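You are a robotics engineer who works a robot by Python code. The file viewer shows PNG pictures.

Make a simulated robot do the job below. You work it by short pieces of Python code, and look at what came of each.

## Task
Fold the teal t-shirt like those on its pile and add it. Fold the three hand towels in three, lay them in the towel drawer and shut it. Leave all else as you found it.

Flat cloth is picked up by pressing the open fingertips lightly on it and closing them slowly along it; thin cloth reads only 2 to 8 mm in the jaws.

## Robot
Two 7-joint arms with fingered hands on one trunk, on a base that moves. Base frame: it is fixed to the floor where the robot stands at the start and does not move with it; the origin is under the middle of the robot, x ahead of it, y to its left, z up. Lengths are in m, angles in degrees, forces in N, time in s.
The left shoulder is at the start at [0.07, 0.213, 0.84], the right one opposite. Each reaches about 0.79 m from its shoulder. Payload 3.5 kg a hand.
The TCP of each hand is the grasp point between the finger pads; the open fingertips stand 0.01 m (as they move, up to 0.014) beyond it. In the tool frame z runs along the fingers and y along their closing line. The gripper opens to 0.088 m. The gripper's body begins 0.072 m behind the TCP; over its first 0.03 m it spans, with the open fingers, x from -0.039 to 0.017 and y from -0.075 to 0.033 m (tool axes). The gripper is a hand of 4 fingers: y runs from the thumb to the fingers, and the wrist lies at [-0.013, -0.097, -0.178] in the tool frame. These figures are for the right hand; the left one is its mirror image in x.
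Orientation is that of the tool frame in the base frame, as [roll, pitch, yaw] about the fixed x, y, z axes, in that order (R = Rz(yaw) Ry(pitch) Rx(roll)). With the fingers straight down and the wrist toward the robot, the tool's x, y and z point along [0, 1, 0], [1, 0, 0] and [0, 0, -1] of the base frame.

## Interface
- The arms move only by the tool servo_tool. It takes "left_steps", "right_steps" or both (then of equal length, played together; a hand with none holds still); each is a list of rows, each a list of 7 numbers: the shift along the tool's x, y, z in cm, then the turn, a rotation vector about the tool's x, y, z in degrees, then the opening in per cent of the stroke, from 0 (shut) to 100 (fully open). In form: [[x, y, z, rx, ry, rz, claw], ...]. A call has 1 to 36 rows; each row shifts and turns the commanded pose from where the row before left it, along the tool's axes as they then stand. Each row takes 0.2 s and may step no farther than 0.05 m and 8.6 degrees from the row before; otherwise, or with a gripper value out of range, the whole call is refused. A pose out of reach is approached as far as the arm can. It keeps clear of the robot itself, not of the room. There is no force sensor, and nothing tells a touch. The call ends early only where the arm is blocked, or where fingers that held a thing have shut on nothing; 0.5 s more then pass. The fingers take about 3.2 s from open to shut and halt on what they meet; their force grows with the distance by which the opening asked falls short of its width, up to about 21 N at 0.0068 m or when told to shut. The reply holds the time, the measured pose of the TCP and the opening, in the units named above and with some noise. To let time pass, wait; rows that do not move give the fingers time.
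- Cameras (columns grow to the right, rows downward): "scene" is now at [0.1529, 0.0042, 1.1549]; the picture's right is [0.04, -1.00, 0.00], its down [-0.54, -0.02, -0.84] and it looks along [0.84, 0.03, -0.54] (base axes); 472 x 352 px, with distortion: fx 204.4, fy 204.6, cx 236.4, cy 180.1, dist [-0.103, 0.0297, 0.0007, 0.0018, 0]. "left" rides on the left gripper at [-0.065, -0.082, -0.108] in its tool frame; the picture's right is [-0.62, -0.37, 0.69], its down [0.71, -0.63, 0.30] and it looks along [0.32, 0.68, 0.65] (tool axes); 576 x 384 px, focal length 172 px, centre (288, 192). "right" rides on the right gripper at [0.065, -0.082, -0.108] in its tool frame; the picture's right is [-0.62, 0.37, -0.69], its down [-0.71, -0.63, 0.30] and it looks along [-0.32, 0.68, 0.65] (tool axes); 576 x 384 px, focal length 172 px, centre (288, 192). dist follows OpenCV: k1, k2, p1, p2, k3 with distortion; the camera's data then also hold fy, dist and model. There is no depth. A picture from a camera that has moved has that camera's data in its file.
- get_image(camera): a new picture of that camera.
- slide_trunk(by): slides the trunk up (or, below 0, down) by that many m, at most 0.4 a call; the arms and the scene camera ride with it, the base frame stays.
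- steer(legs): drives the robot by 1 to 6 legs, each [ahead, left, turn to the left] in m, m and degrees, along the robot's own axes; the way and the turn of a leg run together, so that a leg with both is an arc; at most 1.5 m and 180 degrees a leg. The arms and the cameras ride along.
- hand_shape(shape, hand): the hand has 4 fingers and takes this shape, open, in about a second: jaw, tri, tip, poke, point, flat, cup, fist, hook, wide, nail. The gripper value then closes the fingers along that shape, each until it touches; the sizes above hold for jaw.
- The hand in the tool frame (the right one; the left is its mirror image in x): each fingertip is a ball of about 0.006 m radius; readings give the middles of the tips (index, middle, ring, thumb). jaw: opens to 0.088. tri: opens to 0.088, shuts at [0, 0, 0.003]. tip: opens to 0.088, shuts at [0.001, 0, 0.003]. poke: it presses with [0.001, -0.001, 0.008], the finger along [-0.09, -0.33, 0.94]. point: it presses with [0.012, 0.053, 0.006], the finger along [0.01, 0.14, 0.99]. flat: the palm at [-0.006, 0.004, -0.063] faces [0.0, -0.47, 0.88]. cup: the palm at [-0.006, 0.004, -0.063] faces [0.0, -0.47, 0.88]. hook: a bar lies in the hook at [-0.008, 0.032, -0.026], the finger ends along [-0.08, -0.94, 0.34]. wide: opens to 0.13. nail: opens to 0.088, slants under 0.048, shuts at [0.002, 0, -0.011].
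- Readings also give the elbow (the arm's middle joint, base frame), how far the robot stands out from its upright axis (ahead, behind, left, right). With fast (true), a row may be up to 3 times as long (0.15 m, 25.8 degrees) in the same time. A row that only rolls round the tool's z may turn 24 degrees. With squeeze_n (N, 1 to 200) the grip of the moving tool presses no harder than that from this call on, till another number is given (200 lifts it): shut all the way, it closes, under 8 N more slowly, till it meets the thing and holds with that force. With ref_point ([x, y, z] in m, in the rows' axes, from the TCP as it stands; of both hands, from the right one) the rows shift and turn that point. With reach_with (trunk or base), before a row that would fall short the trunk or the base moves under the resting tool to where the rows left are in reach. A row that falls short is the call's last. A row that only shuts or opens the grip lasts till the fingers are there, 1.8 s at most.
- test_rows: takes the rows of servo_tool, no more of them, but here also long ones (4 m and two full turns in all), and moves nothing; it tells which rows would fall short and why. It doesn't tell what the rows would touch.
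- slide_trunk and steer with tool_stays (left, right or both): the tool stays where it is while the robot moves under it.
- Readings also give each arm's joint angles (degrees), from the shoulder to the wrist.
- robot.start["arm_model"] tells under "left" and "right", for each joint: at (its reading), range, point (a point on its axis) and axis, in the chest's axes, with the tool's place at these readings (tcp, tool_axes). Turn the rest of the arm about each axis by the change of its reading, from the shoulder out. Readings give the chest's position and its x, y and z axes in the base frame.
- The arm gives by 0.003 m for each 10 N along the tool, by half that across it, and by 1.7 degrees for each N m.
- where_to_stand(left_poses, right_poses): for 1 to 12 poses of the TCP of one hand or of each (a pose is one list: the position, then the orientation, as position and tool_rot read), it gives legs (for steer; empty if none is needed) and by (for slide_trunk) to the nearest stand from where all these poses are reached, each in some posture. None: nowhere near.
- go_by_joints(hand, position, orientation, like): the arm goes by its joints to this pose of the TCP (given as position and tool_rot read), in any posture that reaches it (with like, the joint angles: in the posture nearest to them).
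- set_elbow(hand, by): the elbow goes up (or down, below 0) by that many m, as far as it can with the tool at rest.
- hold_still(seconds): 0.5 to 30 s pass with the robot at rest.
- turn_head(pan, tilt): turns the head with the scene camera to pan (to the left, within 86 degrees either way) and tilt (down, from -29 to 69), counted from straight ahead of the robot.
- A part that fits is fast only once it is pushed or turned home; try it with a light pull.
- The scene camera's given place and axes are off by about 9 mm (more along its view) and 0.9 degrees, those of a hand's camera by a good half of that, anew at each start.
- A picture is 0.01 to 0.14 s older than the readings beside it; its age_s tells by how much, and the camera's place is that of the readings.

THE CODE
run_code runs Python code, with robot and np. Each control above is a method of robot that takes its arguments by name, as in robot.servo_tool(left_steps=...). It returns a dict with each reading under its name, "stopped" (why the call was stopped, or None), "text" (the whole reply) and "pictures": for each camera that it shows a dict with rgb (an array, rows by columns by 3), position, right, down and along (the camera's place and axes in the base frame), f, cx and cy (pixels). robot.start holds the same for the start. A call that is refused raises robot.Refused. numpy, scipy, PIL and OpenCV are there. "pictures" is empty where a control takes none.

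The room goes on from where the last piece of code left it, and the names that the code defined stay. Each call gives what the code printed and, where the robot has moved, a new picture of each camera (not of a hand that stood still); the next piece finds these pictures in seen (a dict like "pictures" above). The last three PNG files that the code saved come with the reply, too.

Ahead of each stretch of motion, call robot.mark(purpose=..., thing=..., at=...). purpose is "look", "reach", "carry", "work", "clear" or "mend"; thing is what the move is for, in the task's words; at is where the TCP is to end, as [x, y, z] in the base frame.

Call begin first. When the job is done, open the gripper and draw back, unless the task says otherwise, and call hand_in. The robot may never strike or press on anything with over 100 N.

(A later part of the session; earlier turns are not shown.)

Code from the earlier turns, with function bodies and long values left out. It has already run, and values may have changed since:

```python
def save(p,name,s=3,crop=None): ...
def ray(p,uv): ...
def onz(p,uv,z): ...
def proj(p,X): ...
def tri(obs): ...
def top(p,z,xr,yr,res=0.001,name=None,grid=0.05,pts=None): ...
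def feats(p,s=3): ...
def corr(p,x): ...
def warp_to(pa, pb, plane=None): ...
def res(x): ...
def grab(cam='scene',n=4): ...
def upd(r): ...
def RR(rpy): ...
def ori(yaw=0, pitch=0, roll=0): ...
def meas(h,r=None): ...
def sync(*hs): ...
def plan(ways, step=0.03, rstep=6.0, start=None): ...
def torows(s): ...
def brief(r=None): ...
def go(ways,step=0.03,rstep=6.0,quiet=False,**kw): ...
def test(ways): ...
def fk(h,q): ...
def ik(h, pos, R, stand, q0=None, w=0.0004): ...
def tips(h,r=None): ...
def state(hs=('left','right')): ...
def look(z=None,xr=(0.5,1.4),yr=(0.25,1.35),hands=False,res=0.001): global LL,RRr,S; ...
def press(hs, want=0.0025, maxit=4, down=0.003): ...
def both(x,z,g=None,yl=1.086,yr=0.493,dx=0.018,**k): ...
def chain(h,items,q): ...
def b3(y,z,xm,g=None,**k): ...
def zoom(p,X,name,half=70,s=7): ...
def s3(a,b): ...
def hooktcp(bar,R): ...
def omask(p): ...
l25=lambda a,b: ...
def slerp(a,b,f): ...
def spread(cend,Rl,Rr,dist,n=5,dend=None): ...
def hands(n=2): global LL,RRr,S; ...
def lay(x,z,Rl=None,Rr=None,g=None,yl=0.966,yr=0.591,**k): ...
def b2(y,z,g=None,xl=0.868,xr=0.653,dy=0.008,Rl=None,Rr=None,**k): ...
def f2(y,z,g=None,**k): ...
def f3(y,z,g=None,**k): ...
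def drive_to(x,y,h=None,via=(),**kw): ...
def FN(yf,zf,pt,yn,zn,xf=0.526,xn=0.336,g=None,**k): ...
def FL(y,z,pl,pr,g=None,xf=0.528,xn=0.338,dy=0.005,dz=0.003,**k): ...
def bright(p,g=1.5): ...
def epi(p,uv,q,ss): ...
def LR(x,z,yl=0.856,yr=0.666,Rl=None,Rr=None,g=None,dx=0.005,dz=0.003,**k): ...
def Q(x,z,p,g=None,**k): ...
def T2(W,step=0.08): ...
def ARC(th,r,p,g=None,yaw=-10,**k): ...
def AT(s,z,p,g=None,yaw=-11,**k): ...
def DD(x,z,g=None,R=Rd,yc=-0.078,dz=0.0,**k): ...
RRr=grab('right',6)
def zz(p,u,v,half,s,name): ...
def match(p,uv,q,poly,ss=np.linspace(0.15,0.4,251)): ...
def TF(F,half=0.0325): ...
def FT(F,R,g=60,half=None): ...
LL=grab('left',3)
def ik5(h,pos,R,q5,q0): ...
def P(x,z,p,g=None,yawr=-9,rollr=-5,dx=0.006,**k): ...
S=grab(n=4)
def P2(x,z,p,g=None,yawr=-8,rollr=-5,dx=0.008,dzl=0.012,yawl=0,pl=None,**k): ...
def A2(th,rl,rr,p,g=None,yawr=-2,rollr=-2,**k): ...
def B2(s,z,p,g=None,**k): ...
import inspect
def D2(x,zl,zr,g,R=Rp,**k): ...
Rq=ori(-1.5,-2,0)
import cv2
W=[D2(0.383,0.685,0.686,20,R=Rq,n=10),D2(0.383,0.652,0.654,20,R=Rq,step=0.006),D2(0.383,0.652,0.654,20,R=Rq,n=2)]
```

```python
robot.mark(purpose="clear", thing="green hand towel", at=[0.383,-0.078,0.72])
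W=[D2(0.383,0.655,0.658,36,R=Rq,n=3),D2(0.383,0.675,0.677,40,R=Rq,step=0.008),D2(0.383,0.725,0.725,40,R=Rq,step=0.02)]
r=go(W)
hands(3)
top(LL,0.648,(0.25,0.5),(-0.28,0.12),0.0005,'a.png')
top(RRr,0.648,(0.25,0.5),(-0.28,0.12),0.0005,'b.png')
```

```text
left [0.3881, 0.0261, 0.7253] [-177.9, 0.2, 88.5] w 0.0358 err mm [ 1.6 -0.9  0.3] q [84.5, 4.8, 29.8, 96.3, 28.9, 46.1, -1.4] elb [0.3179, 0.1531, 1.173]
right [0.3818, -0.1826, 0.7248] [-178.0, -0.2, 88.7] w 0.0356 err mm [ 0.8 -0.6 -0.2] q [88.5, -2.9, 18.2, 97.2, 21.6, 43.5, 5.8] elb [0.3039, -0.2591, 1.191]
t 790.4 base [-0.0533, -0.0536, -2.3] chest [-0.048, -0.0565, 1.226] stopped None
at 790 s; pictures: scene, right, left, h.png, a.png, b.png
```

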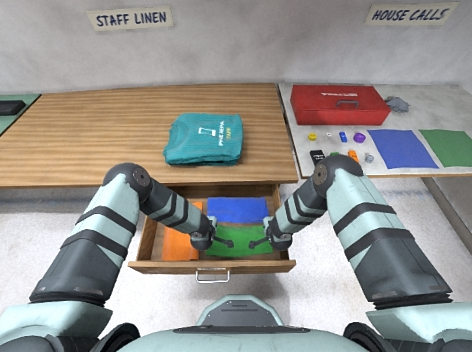

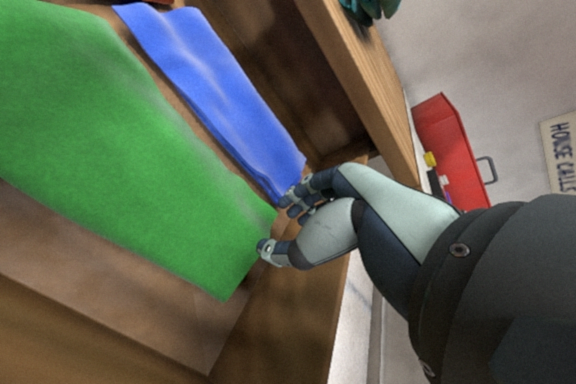

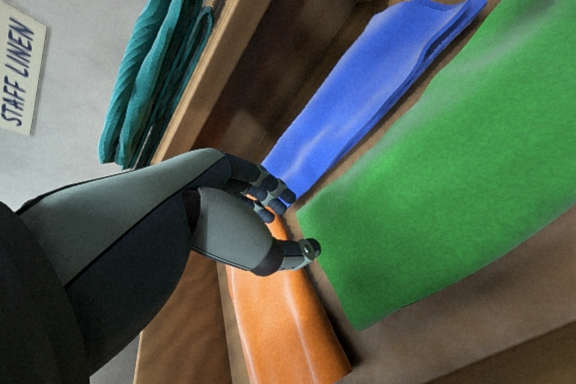

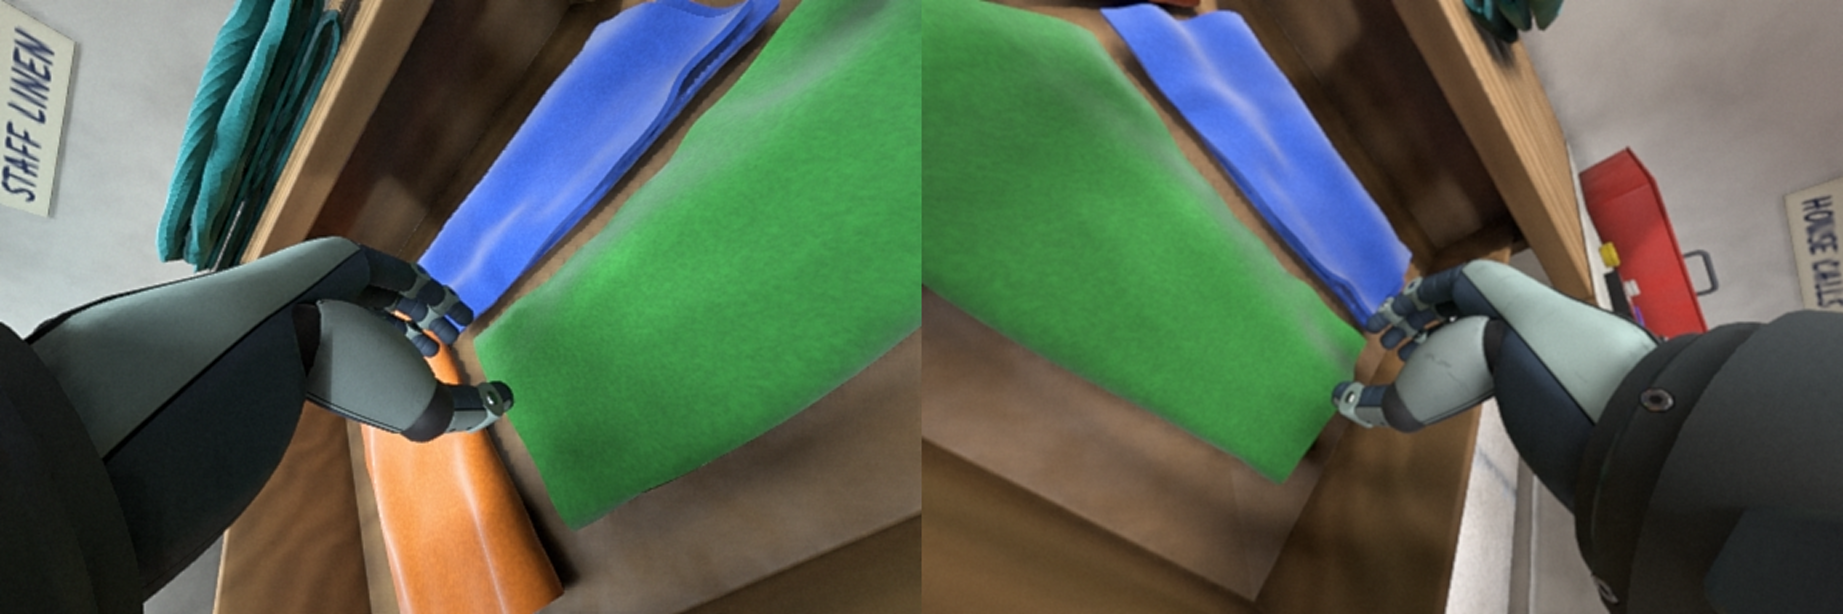

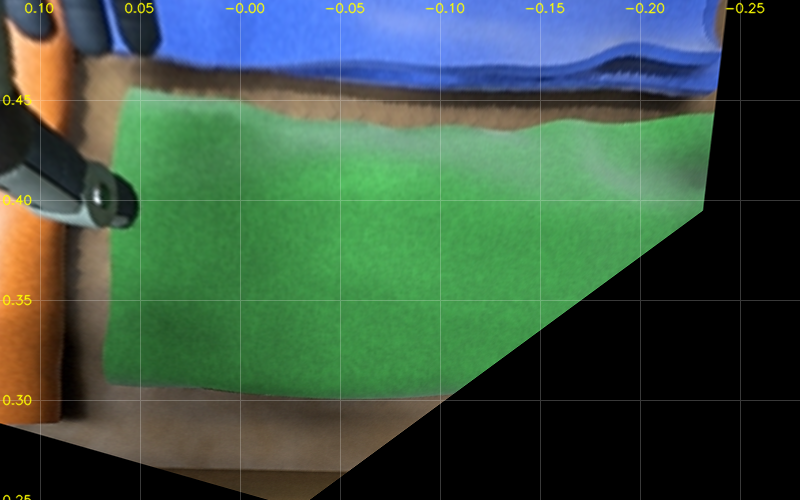

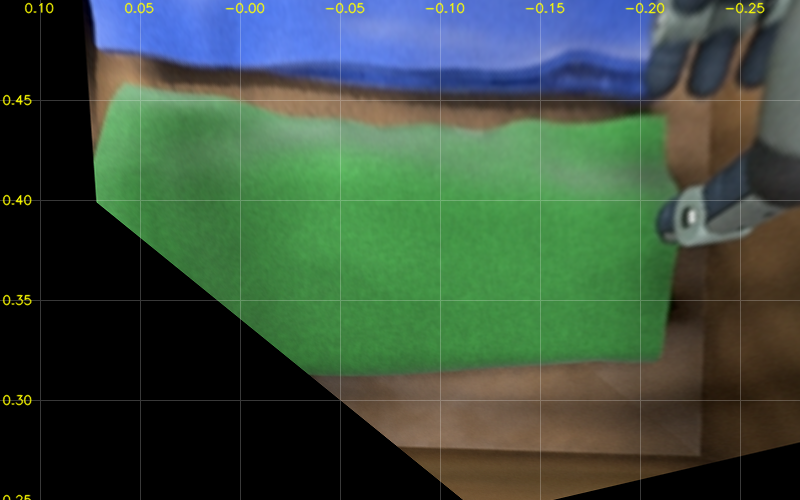

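```python
from scipy import ndimage as ndi
hands(8)
def warp(p,z,xs,ys):
    X,Y=np.meshgrid(xs,ys,indexing='ij')
    P=np.stack([X,Y,np.full_like(X,z)],-1)-np.array(p['position'])
    d=P@np.array(p['along']); u=P@np.array(p['right'])/d*p['f']+p['cx']; v=P@np.array(p['down'])/d*p['f']+p['cy']
    g=np.asarray(p['rgb'],np.float32)[...,1]
    return cv2.remap(g,u.astype(np.float32),v.astype(np.float32),cv2.INTER_CUBIC,borderValue=0)
xs=np.arange(0.46,0.29,-0.001); ys=np.arange(0.08,-0.24,-0.001)
def hp(a): 
    b=ndi.gaussian_filter(a,0.9)-ndi.gaussian_filter(a,3.5); return b/np.sqrt(ndi.gaussian_filter(b*b,6)+1e-2)
zs=np.arange(0.63,0.685,0.0007)
best=None
for dx in np.arange(-0.012,0.0121,0.001):
    C=np.array([ndi.gaussian_filter(hp(warp(LL,z,xs,ys))*hp(warp(RRr,z,xs+dx,ys)),6) for z in zs])
    sc=C.max(0)[35:120,60:230].mean()
    if best is None or sc>best[0]: best=(sc,dx,C)
    print(round(dx,3),round(float(sc),3),end='; ')
sc,dx,C=best
Z=zs[C.argmax(0)]; Q=C.max(0)
print()
for i in range(20,150,10):
    print(round(xs[i],3),' '.join(('%4.0f'%(Z[i,j]*1000) if Q[i,j]>0.4 else '   .') for j in range(30,290,20)))
print('y    ',' '.join('%4.0f'%(ys[j]*1000) for j in range(30,290,20)))
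```

```text
-0.012 0.165; -0.011 0.171; -0.01 0.181; -0.009 0.187; -0.008 0.187; -0.007 0.186; -0.006 0.186; -0.005 0.182; -0.004 0.186; -0.003 0.203; -0.002 0.225; -0.001 0.255; 0.0 0.284; 0.001 0.307; 0.002 0.323; 0.003 0.351; 0.004 0.388; 0.005 0.396; 0.006 0.361; 0.007 0.31; 0.008 0.272; 0.009 0.241; 0.01 0.218; 0.011 0.206; 0.012 0.202; 
0.44  657  667  660    .  636    .    .    .    .    .  637    .    .
0.43  660  673  685  671    .    .    .    .    .    .    .    .    .
0.42  664    .    .  680  669  632    .    .    .    .    .    .    .
0.41  667    .    .    .  685    .  655    .    .  630    .    .    .
0.4    .    .  668  672  675  660    .    .    .  632    .    .    .
0.39    .    .  669  671  676  679  685    .    .    .    .    .    .
0.38    .    .  669  671  675  679  683    .    .    .    .    .    .
0.37    .    .    .  669  673  677  682    .    .    .    .    .    .
0.36    .    .    .  669  671  676  680  684  685    .    .    .    .
0.35    .    .    .    .    .  675  678  683  685    .    .    .    .
0.34    .    .    .    .    .    .  678  681  685    .  672    .    .
0.33    .    .    .    .    .    .    .    .    .    .    .    .    .
0.32    .    .    .    .    .    .    .    .    .    .    .    .    .
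y       50   30   10  -10  -30  -50  -70  -90 -110 -130 -150 -170 -190
at 790 s; pictures: s.png, h.png
```

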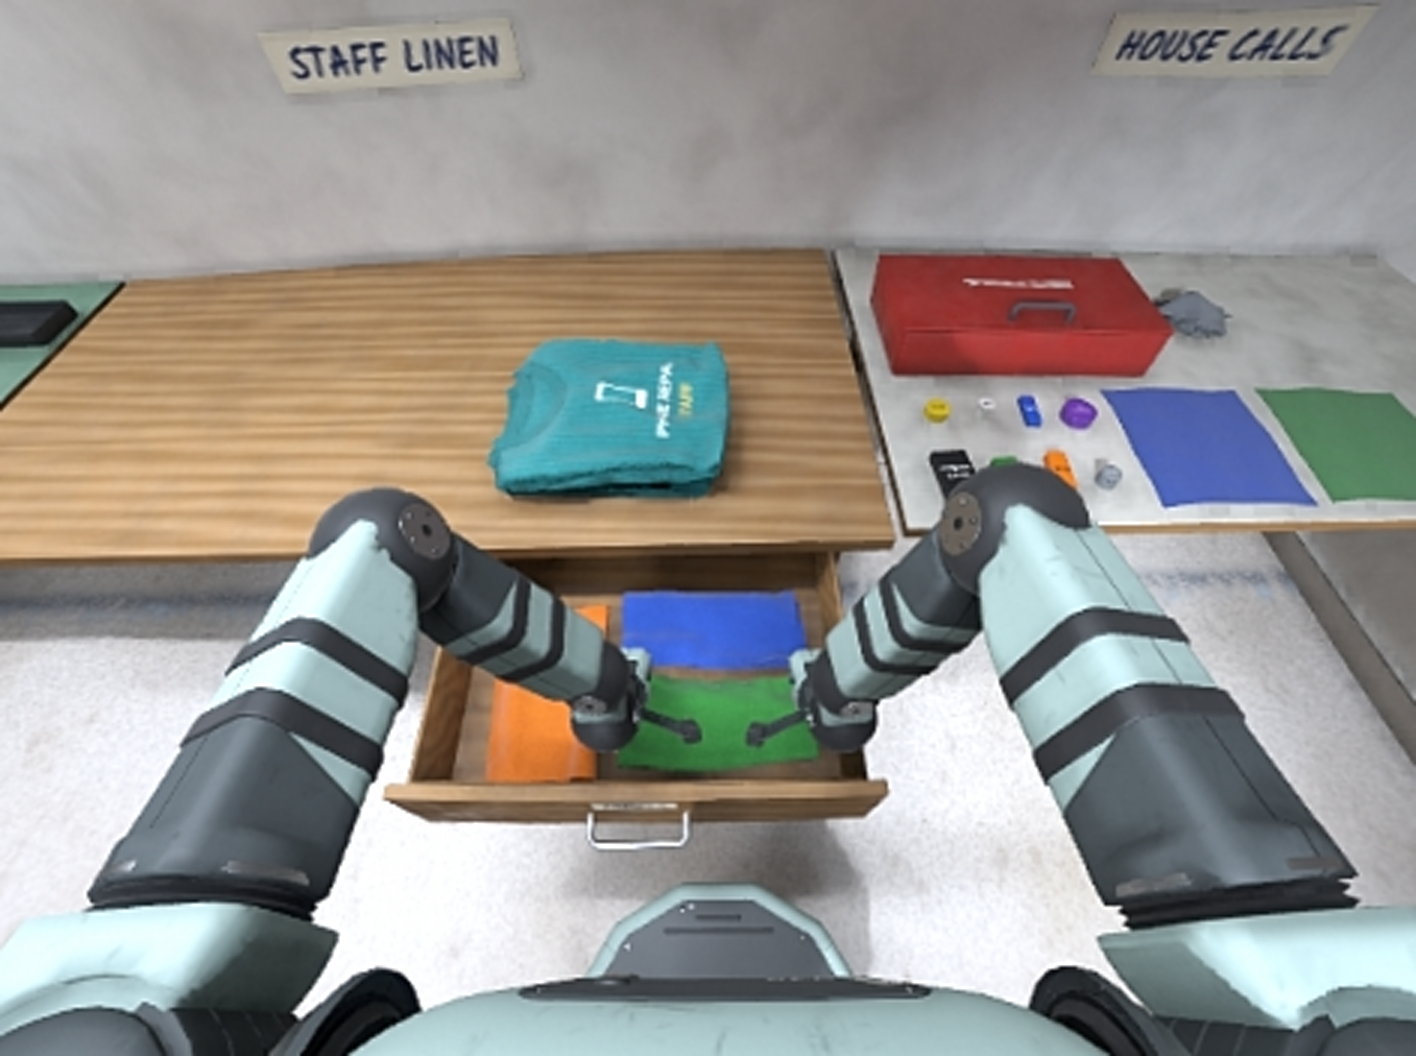

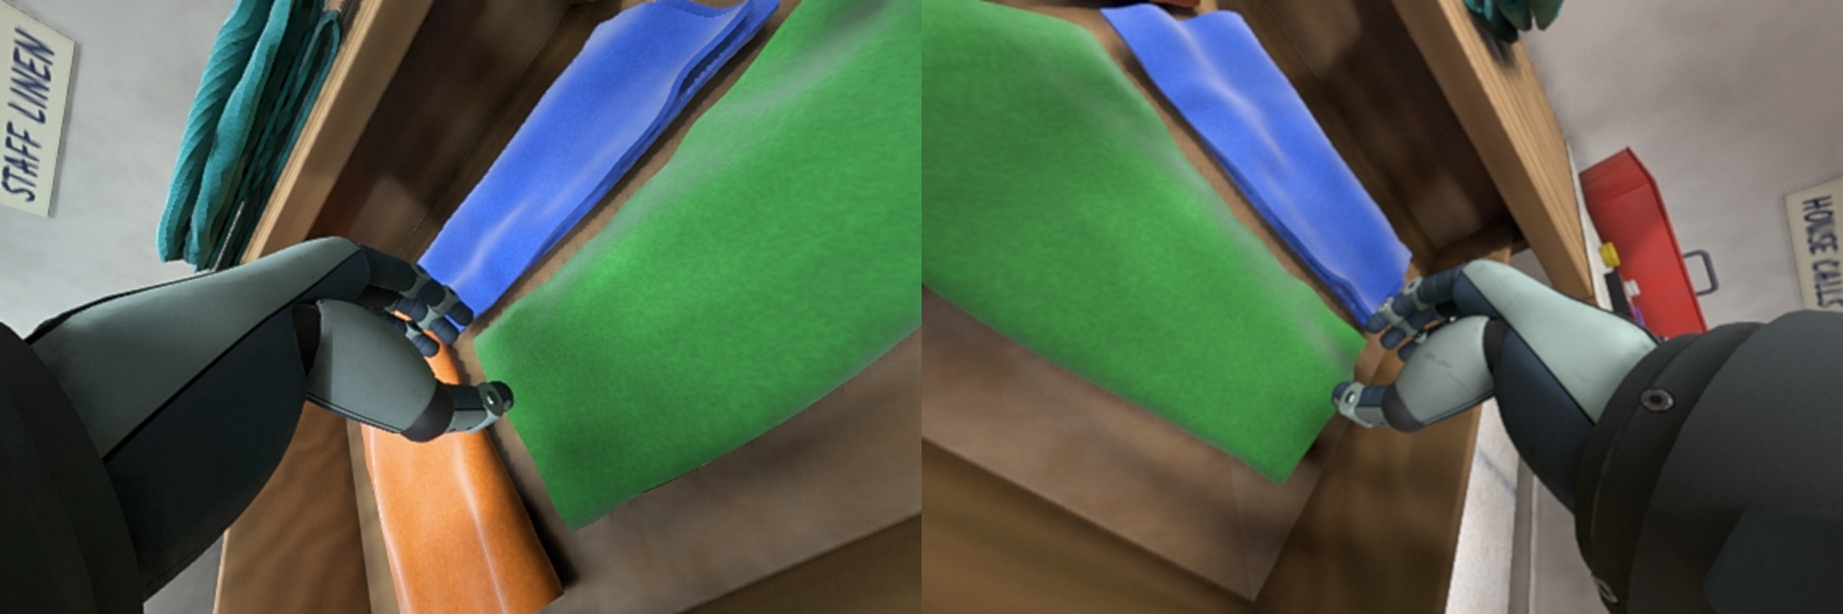

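```python
robot.mark(purpose="work", thing="green hand towel", at=[0.378,-0.08,0.655])
W=[dict(left=([0.375,0.075,0.80],ori(-1.5,0,0),20),right=([0.379,-0.135,0.715],Rq,25),step=0.025),
   dict(left=([0.35,0.13,0.84],ori(-1.5,5,0),0),right=([0.378,-0.08,0.695],Rq,25),step=0.025),
   dict(left=([0.35,0.13,0.84],ori(-1.5,5,0),0),right=([0.378,-0.08,0.655],Rq,25),step=0.006),
   dict(left=([0.35,0.13,0.84],ori(-1.5,5,0),0),right=([0.378,-0.08,0.655],Rq,25),n=1)]
if T2(W):
    r=go(W); state(['right'])
hands(3)
top(S,0.648,(0.2,0.65),(-0.3,0.35),0.0008,'b.png')
```

```text
every row is in reach
left [0.351, 0.1295, 0.84] [175.0, 0.1, 88.4] w 0.0 err mm [ 1.  -0.5  0. ] q [107.1, 19.2, 11.2, 129.7, 5.7, 63.3, -16.4] elb [0.3059, 0.235, 1.2821]
right [0.3803, -0.0801, 0.658] [-178.4, -0.2, 88.7] w 0.0224 err mm [ 2.3 -0.1  3. ] q [69.6, -13.0, 27.7, 69.7, 31.7, 38.0, 2.8] elb [0.2702, -0.2019, 1.104]
t 793.8 base [-0.0533, -0.0536, -2.3] chest [-0.0492, -0.0552, 1.2267] stopped None
right cmd z 0.6550 err [ 2.3 -0.1  3. ] rot [-0.4  0.2 -0.2] tipz [0.6546 0.6551 0.6574 0.6562] w 0.0224
at 794 s; pictures: scene, right, left, s.png, h.png, b.png
```

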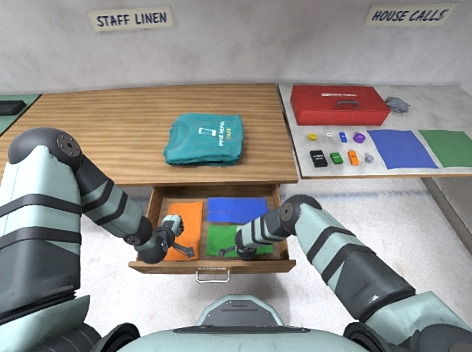

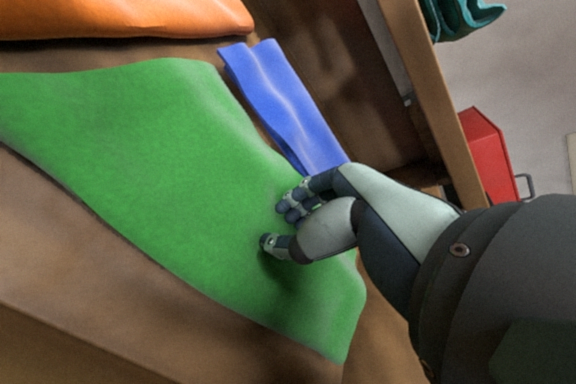

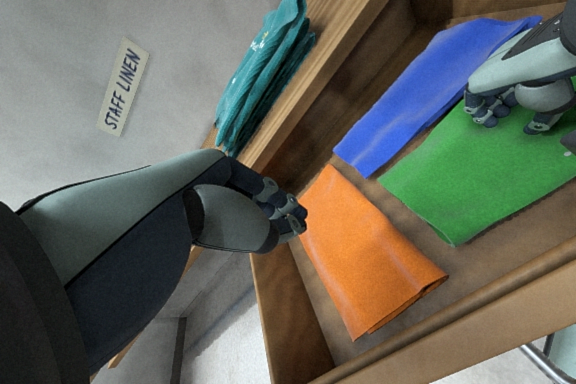

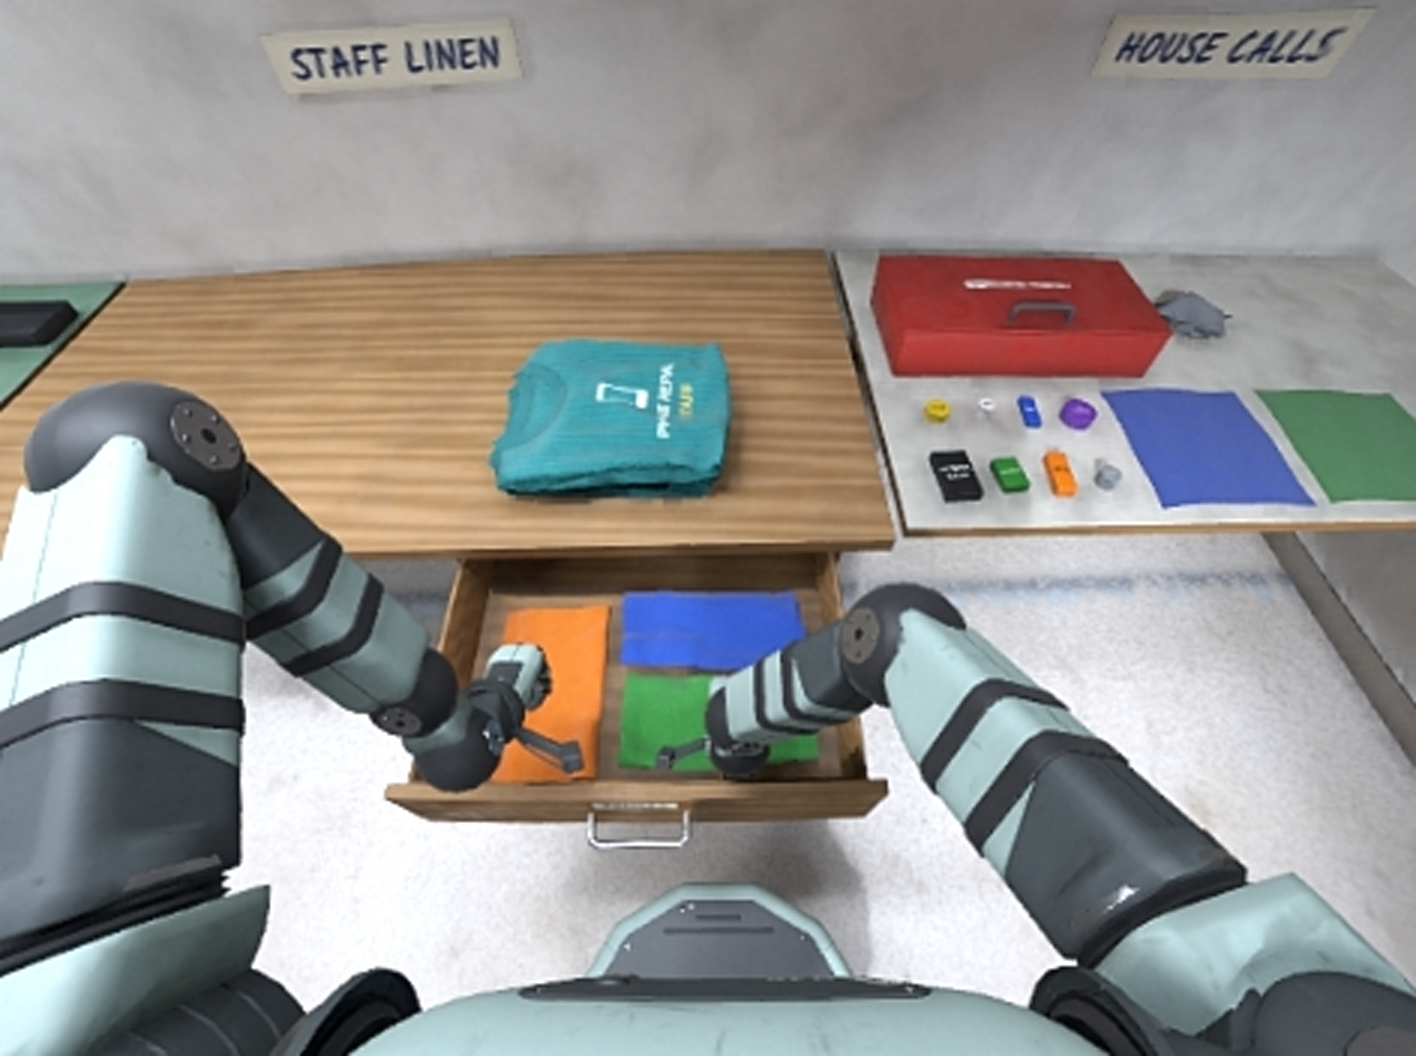

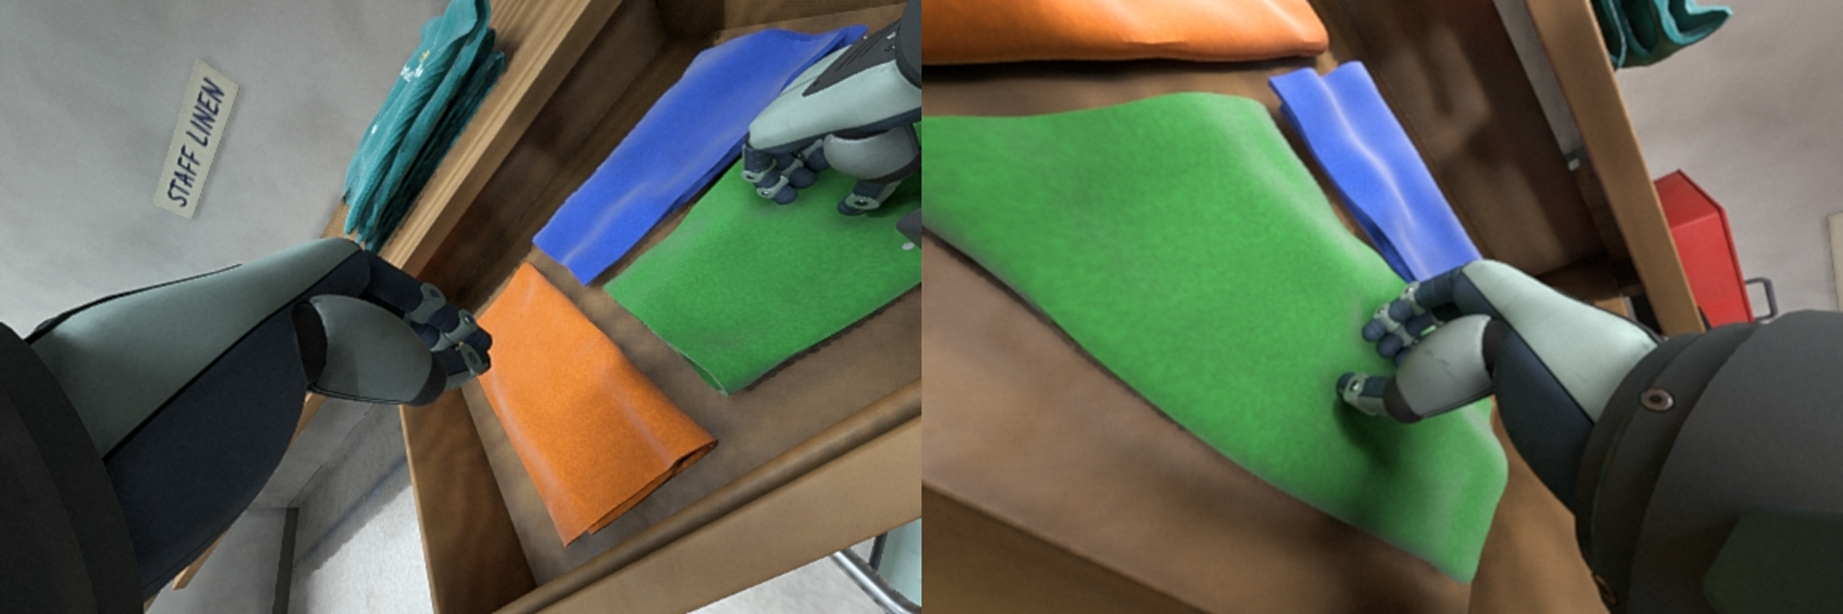

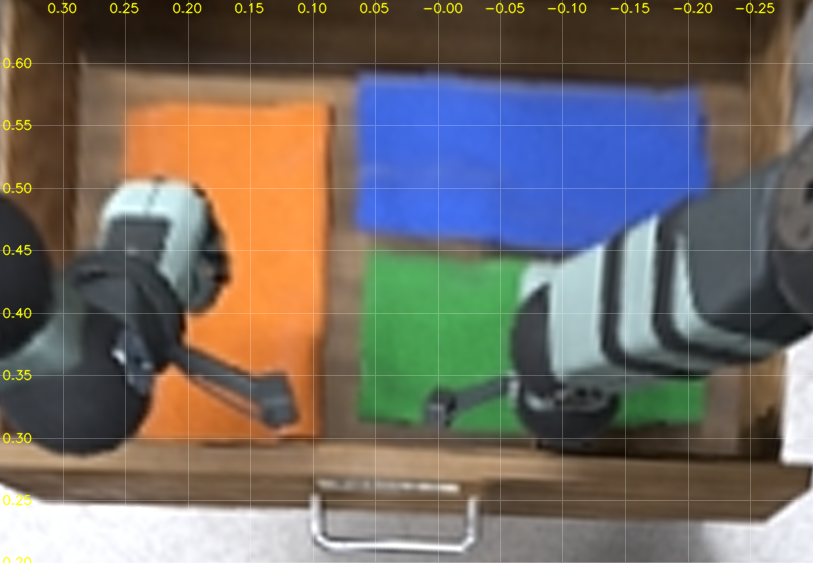

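```python
robot.mark(purpose="clear", thing="green hand towel", at=[0.38,-0.2,0.85])
W=[dict(right=([0.378,-0.08,0.675],Rq,35),step=0.008),
   dict(right=([0.38,-0.11,0.76],Rq,50),step=0.025),
   dict(right=([0.38,-0.22,0.85],ori(-1.5,0,0),70),step=0.03)]
if T2(W):
    r=go(W)
hands(4)
top(S,0.648,(0.2,0.65),(-0.3,0.35),0.0008,'b.png')
```

```text
every row is in reach
left [0.3514, 0.129, 0.8402] [175.0, 0.1, 88.4] w 0.0 err mm [ 1.4 -1.   0.2] q [107.1, 19.2, 11.2, 129.7, 5.6, 63.4, -16.5] elb [0.3059, 0.235, 1.2821]
right [0.3812, -0.2208, 0.8501] [179.9, -0.1, 88.7] w 0.0636 err mm [ 1.2 -0.8  0.1] q [109.0, 13.5, 25.7, 121.0, 28.9, 45.9, 0.1] elb [0.29, -0.339, 1.2969]
t 797.0 base [-0.0533, -0.0536, -2.3] chest [-0.0481, -0.056, 1.227] stopped None
at 797 s; pictures: scene, right, s.png, h.png, b.png
```

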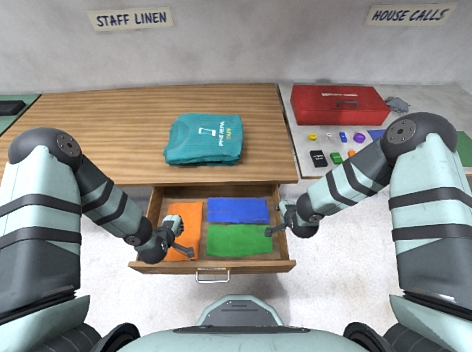

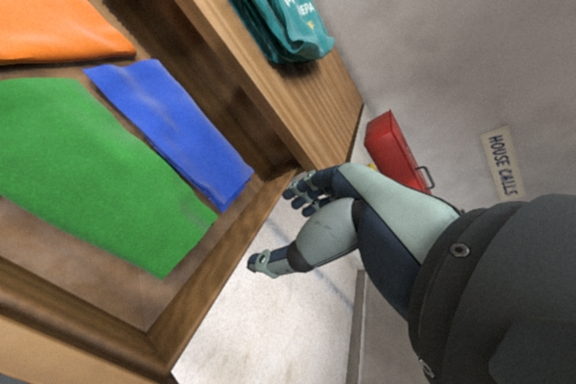

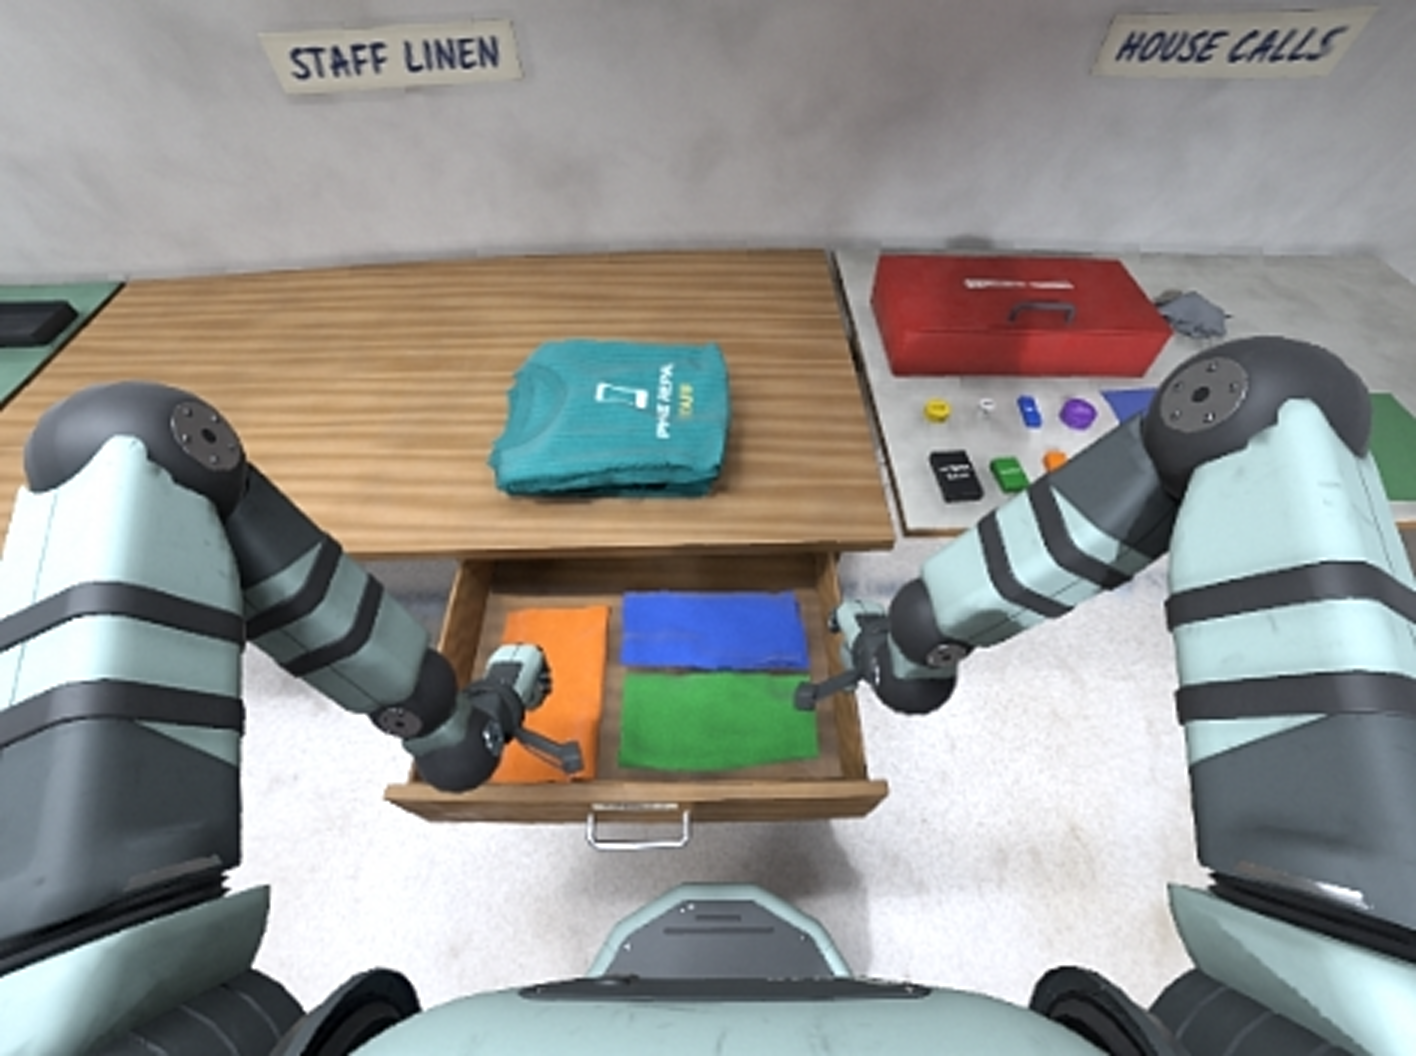

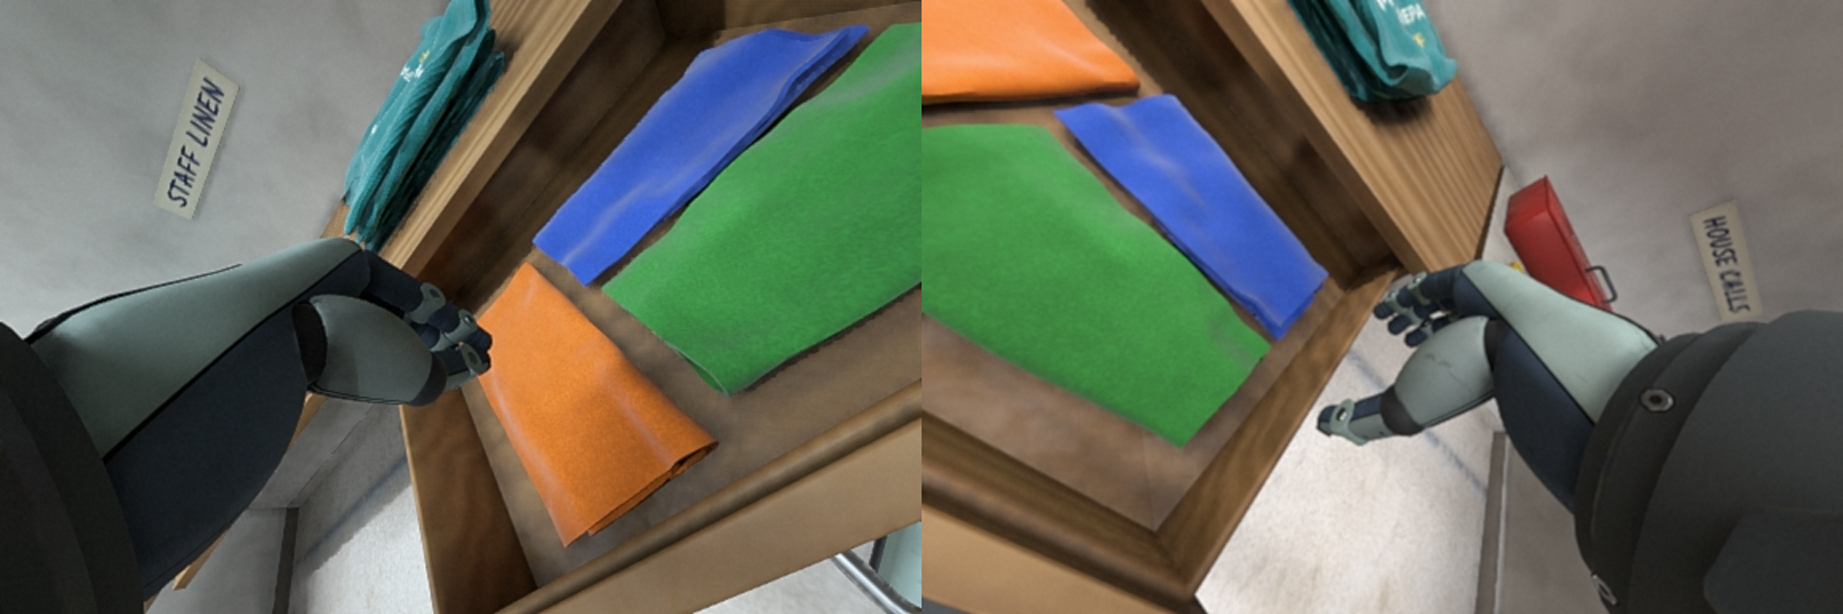

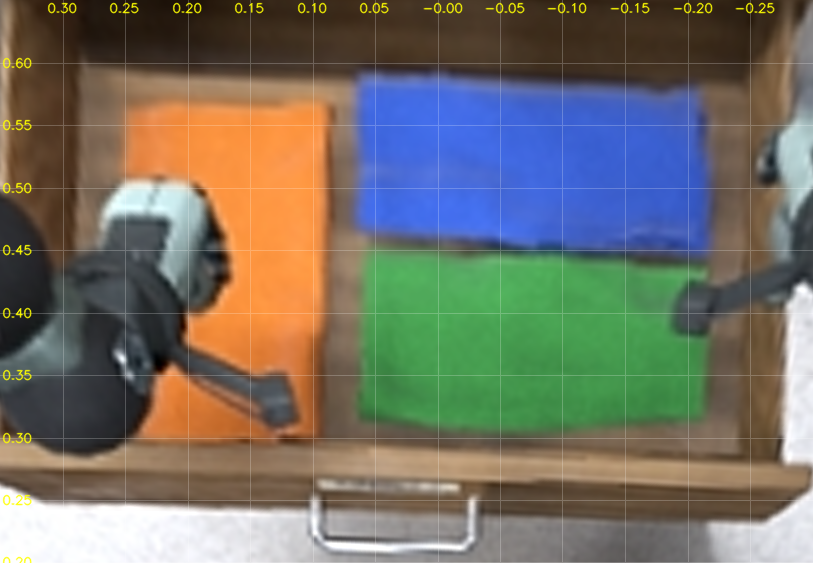

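```python
stand=(-0.0533,-0.056,-2.3,1.2265)
print([j['range'] for j in robot.start['arm_model']['left']['joints']] if 'joints' in robot.start['arm_model']['left'] else robot.start['arm_model']['left'])
for h,pts in [('left',[(0.30,0.08,0.805,-8,0),(0.25,0.05,0.795,-12,0),(0.215,0.08,0.79,-12,0),(0.215,0.13,0.79,-20,0),(0.21,0.13,0.76,0,0),(0.215,0.14,0.72,20,0),(0.40,0.14,0.72,28,0),(0.575,0.13,0.72,30,0)]),
              ('right',[(0.30,-0.16,0.805,-8,0),(0.25,-0.12,0.795,-12,0),(0.21,-0.10,0.79,-12,0),(0.21,-0.10,0.76,0,0),(0.21,-0.09,0.72,20,0),(0.40,-0.09,0.72,28,0),(0.57,-0.1,0.72,30,0)])]:
    q0=None
    for x,y,z,p,yw in pts:
        o=ik(h,np.array([x,y,z]),ori(-1.5+yw,p,0),stand,q0); q0=o[0]
        print(h,x,y,z,p,o)
```

```text
{'at': [151.66, 34.14, 58.48, 96.53, 71.01, -18.45, -29.86], 'range': [[-66.0, 170.0], [-23.0, 147.0], [-147.0, 147.0], [2.0, 144.0], [-84.0, 84.0], [-115.0, 115.0], [-172.0, 172.0]], 'point': [[0.0678, 0.145, 0.0004], [0.0678, 0.2125, 0.0004], [0.1024, 0.2621, 0.0651], [0.203, 0.3576, 0.2208], [0.3578, 0.2019, 0.2624], [0.4147, 0.2135, 0.2193], [0.4477, 0.2136, 0.1752]], 'axis': [[0.0, -1.0, -0.0005], [-0.8814, -0.0002, 0.4723], [-0.3909, -0.5609, -0.7298], [0.6128, 0.433, -0.6611], [0.4665, 0.4769, 0.7449], [0.4038, -0.8641, 0.3004], [-0.5989, -0.0014, 0.8008]], 'slides': [False, False, False, False, False, False, False], 'tcp': [0.511, 0.201, 0.0411], 'tool_axes': [[-0.0059, 1.0, -0.0026], [1.0, 0.0059, -0.0037], [-0.0036, -0.0026, -1.0]]}
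left 0.3 0.08 0.805 -8 (array([101.,   7.,  23., 126.,  32.,  50.,  12.]), 0.0, array([0.32, 0.17, 1.26]))
left 0.25 0.05 0.795 -12 (array([ 96.,  -2.,  28., 128.,  46.,  50.,  31.]), 0.0, array([0.32, 0.12, 1.23]))
left 0.215 0.08 0.79 -12 (array([ 91.,  -2.,  24., 133.,  50.,  59.,  38.]), 0.0, array([0.32, 0.12, 1.21]))
left 0.215 0.13 0.79 -20 (array([ 98.,  18.,  14., 133.,  18.,  50.,  -5.]), 0.0, array([0.31, 0.23, 1.24]))
left 0.21 0.13 0.76 0 (array([ 81.,   7.,   9., 129.,  15.,  85.,   5.]), 0.0, array([0.31, 0.17, 1.15]))
left 0.215 0.14 0.72 20 (array([ 62.,   5.,   6., 112.,  14., 107.,   7.]), 0.0, array([0.27, 0.17, 1.06]))
left 0.4 0.14 0.72 28 (array([74., -0., -0., 93., 10., 84., 11.]), 0.0, array([0.3 , 0.14, 1.12]))
left 0.575 0.13 0.72 30 (array([70., -2., -5., 53.,  4., 50.,  8.]), 0.0, array([0.29, 0.14, 1.1 ]))
right 0.3 -0.16 0.805 -8 (array([ 98.,  -0.,  33., 120.,  45.,  45.,  22.]), 0.0, array([ 0.3 , -0.27,  1.25]))
right 0.25 -0.12 0.795 -12 (array([ 94., -10.,  38., 121.,  56.,  42.,  36.]), 0.0, array([ 0.3 , -0.22,  1.22]))
right 0.21 -0.1 0.79 -12 (array([ 89., -18.,  39., 122.,  66.,  42.,  51.]), 0.0, array([ 0.28, -0.17,  1.2 ]))
right 0.21 -0.1 0.76 0 (array([ 75., -21.,  35., 114.,  82.,  55.,  63.]), 0.0116, array([ 0.27, -0.16,  1.14]))
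right 0.21 -0.09 0.72 20 (array([ 38.,   7.,  60.,  96.,  66., 112.,   5.]), 0.0, array([ 0.18, -0.29,  0.99]))
right 0.4 -0.09 0.72 28 (array([ 65., -10.,  33.,  76.,  41.,  78.,   7.]), 0.0, array([ 0.26, -0.22,  1.09]))
right 0.57 -0.1 0.72 30 (array([ 58., -16.,  19.,  28.,  15.,  40., -12.]), 0.0, array([ 0.23, -0.19,  1.05]))
at 797 s; pictures: none, as the robot has not moved
```

```python
def LP(x,z,p,y=None,**k):
    y=0.135-0.0253*(x-0.22) if y is None else y
    return dict(left=([x,y,z],ori(-1.5,p,0),0),**k)
WA=[LP(0.28,0.82,-8),LP(0.205,0.80,-15),LP(0.19,0.765,-2),LP(0.195,0.70,15)]
WB=[LP(0.225,0.695,20),LP(0.40,0.69,38),LP(0.575,0.69,38)]
q0=None
for w in WA+WB:
    o=ik('left',np.array(w['left'][0]),w['left'][1],stand,q0); q0=o[0]; print(w['left'][0],o)
ok=T2(WA+WB)
if ok:
    robot.mark(purpose="reach", thing="towel drawer", at=[0.195,0.135,0.70])
    r=go(WA,step=0.02,rstep=4)
    hands(2)
```

```text
[0.28, 0.13348200000000002, 0.82] (array([105.,  18.,  11., 133.,  13.,  56.,  -8.]), 0.0, array([0.31, 0.23, 1.28]))
[0.205, 0.1353795, 0.8] (array([ 97.,  17.,  11., 138.,  13.,  61.,  -7.]), 0.0, array([0.31, 0.22, 1.24]))
[0.19, 0.13575900000000002, 0.765] (array([ 81.,   5.,   6., 132.,  12.,  86.,   5.]), 0.0, array([0.31, 0.17, 1.15]))
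[0.195, 0.13563250000000002, 0.7] (array([ 60.,   4.,   5., 111.,  11., 103.,   5.]), 0.0, array([0.26, 0.16, 1.05]))
[0.225, 0.1348735, 0.695] (array([ 60.,   3.,   5., 106.,  11., 103.,   6.]), 0.0, array([0.26, 0.16, 1.05]))
[0.4, 0.130446, 0.69] (array([61.,  0.,  2., 77.,  9., 91.,  7.]), 0.0, array([0.27, 0.14, 1.06]))
[0.575, 0.1260185, 0.69] (array([52., -0., -2., 28.,  3., 50.,  4.]), 0.0, array([0.24, 0.14, 1.02]))
every row is in reach
left [0.196, 0.1345, 0.7005] [165.0, 0.1, 88.4] w 0.0 err mm [ 1.  -1.1  0.5] q [59.6, -3.1, -4.6, 111.3, -11.7, 103.9, -5.9] elb [0.2651, 0.1312, 1.0521]
right [0.381, -0.221, 0.85] [179.9, -0.1, 88.7] w 0.0636 err mm [ 1. -1.  0.] q [109.2, 13.3, 25.6, 121.0, 28.9, 45.7, 0.3] elb [0.29, -0.339, 1.2969]
t 800.7 base [-0.0533, -0.0536, -2.3] chest [-0.0488, -0.0563, 1.2257] stopped None
at 801 s; pictures: scene, left, s.png, h.png
```

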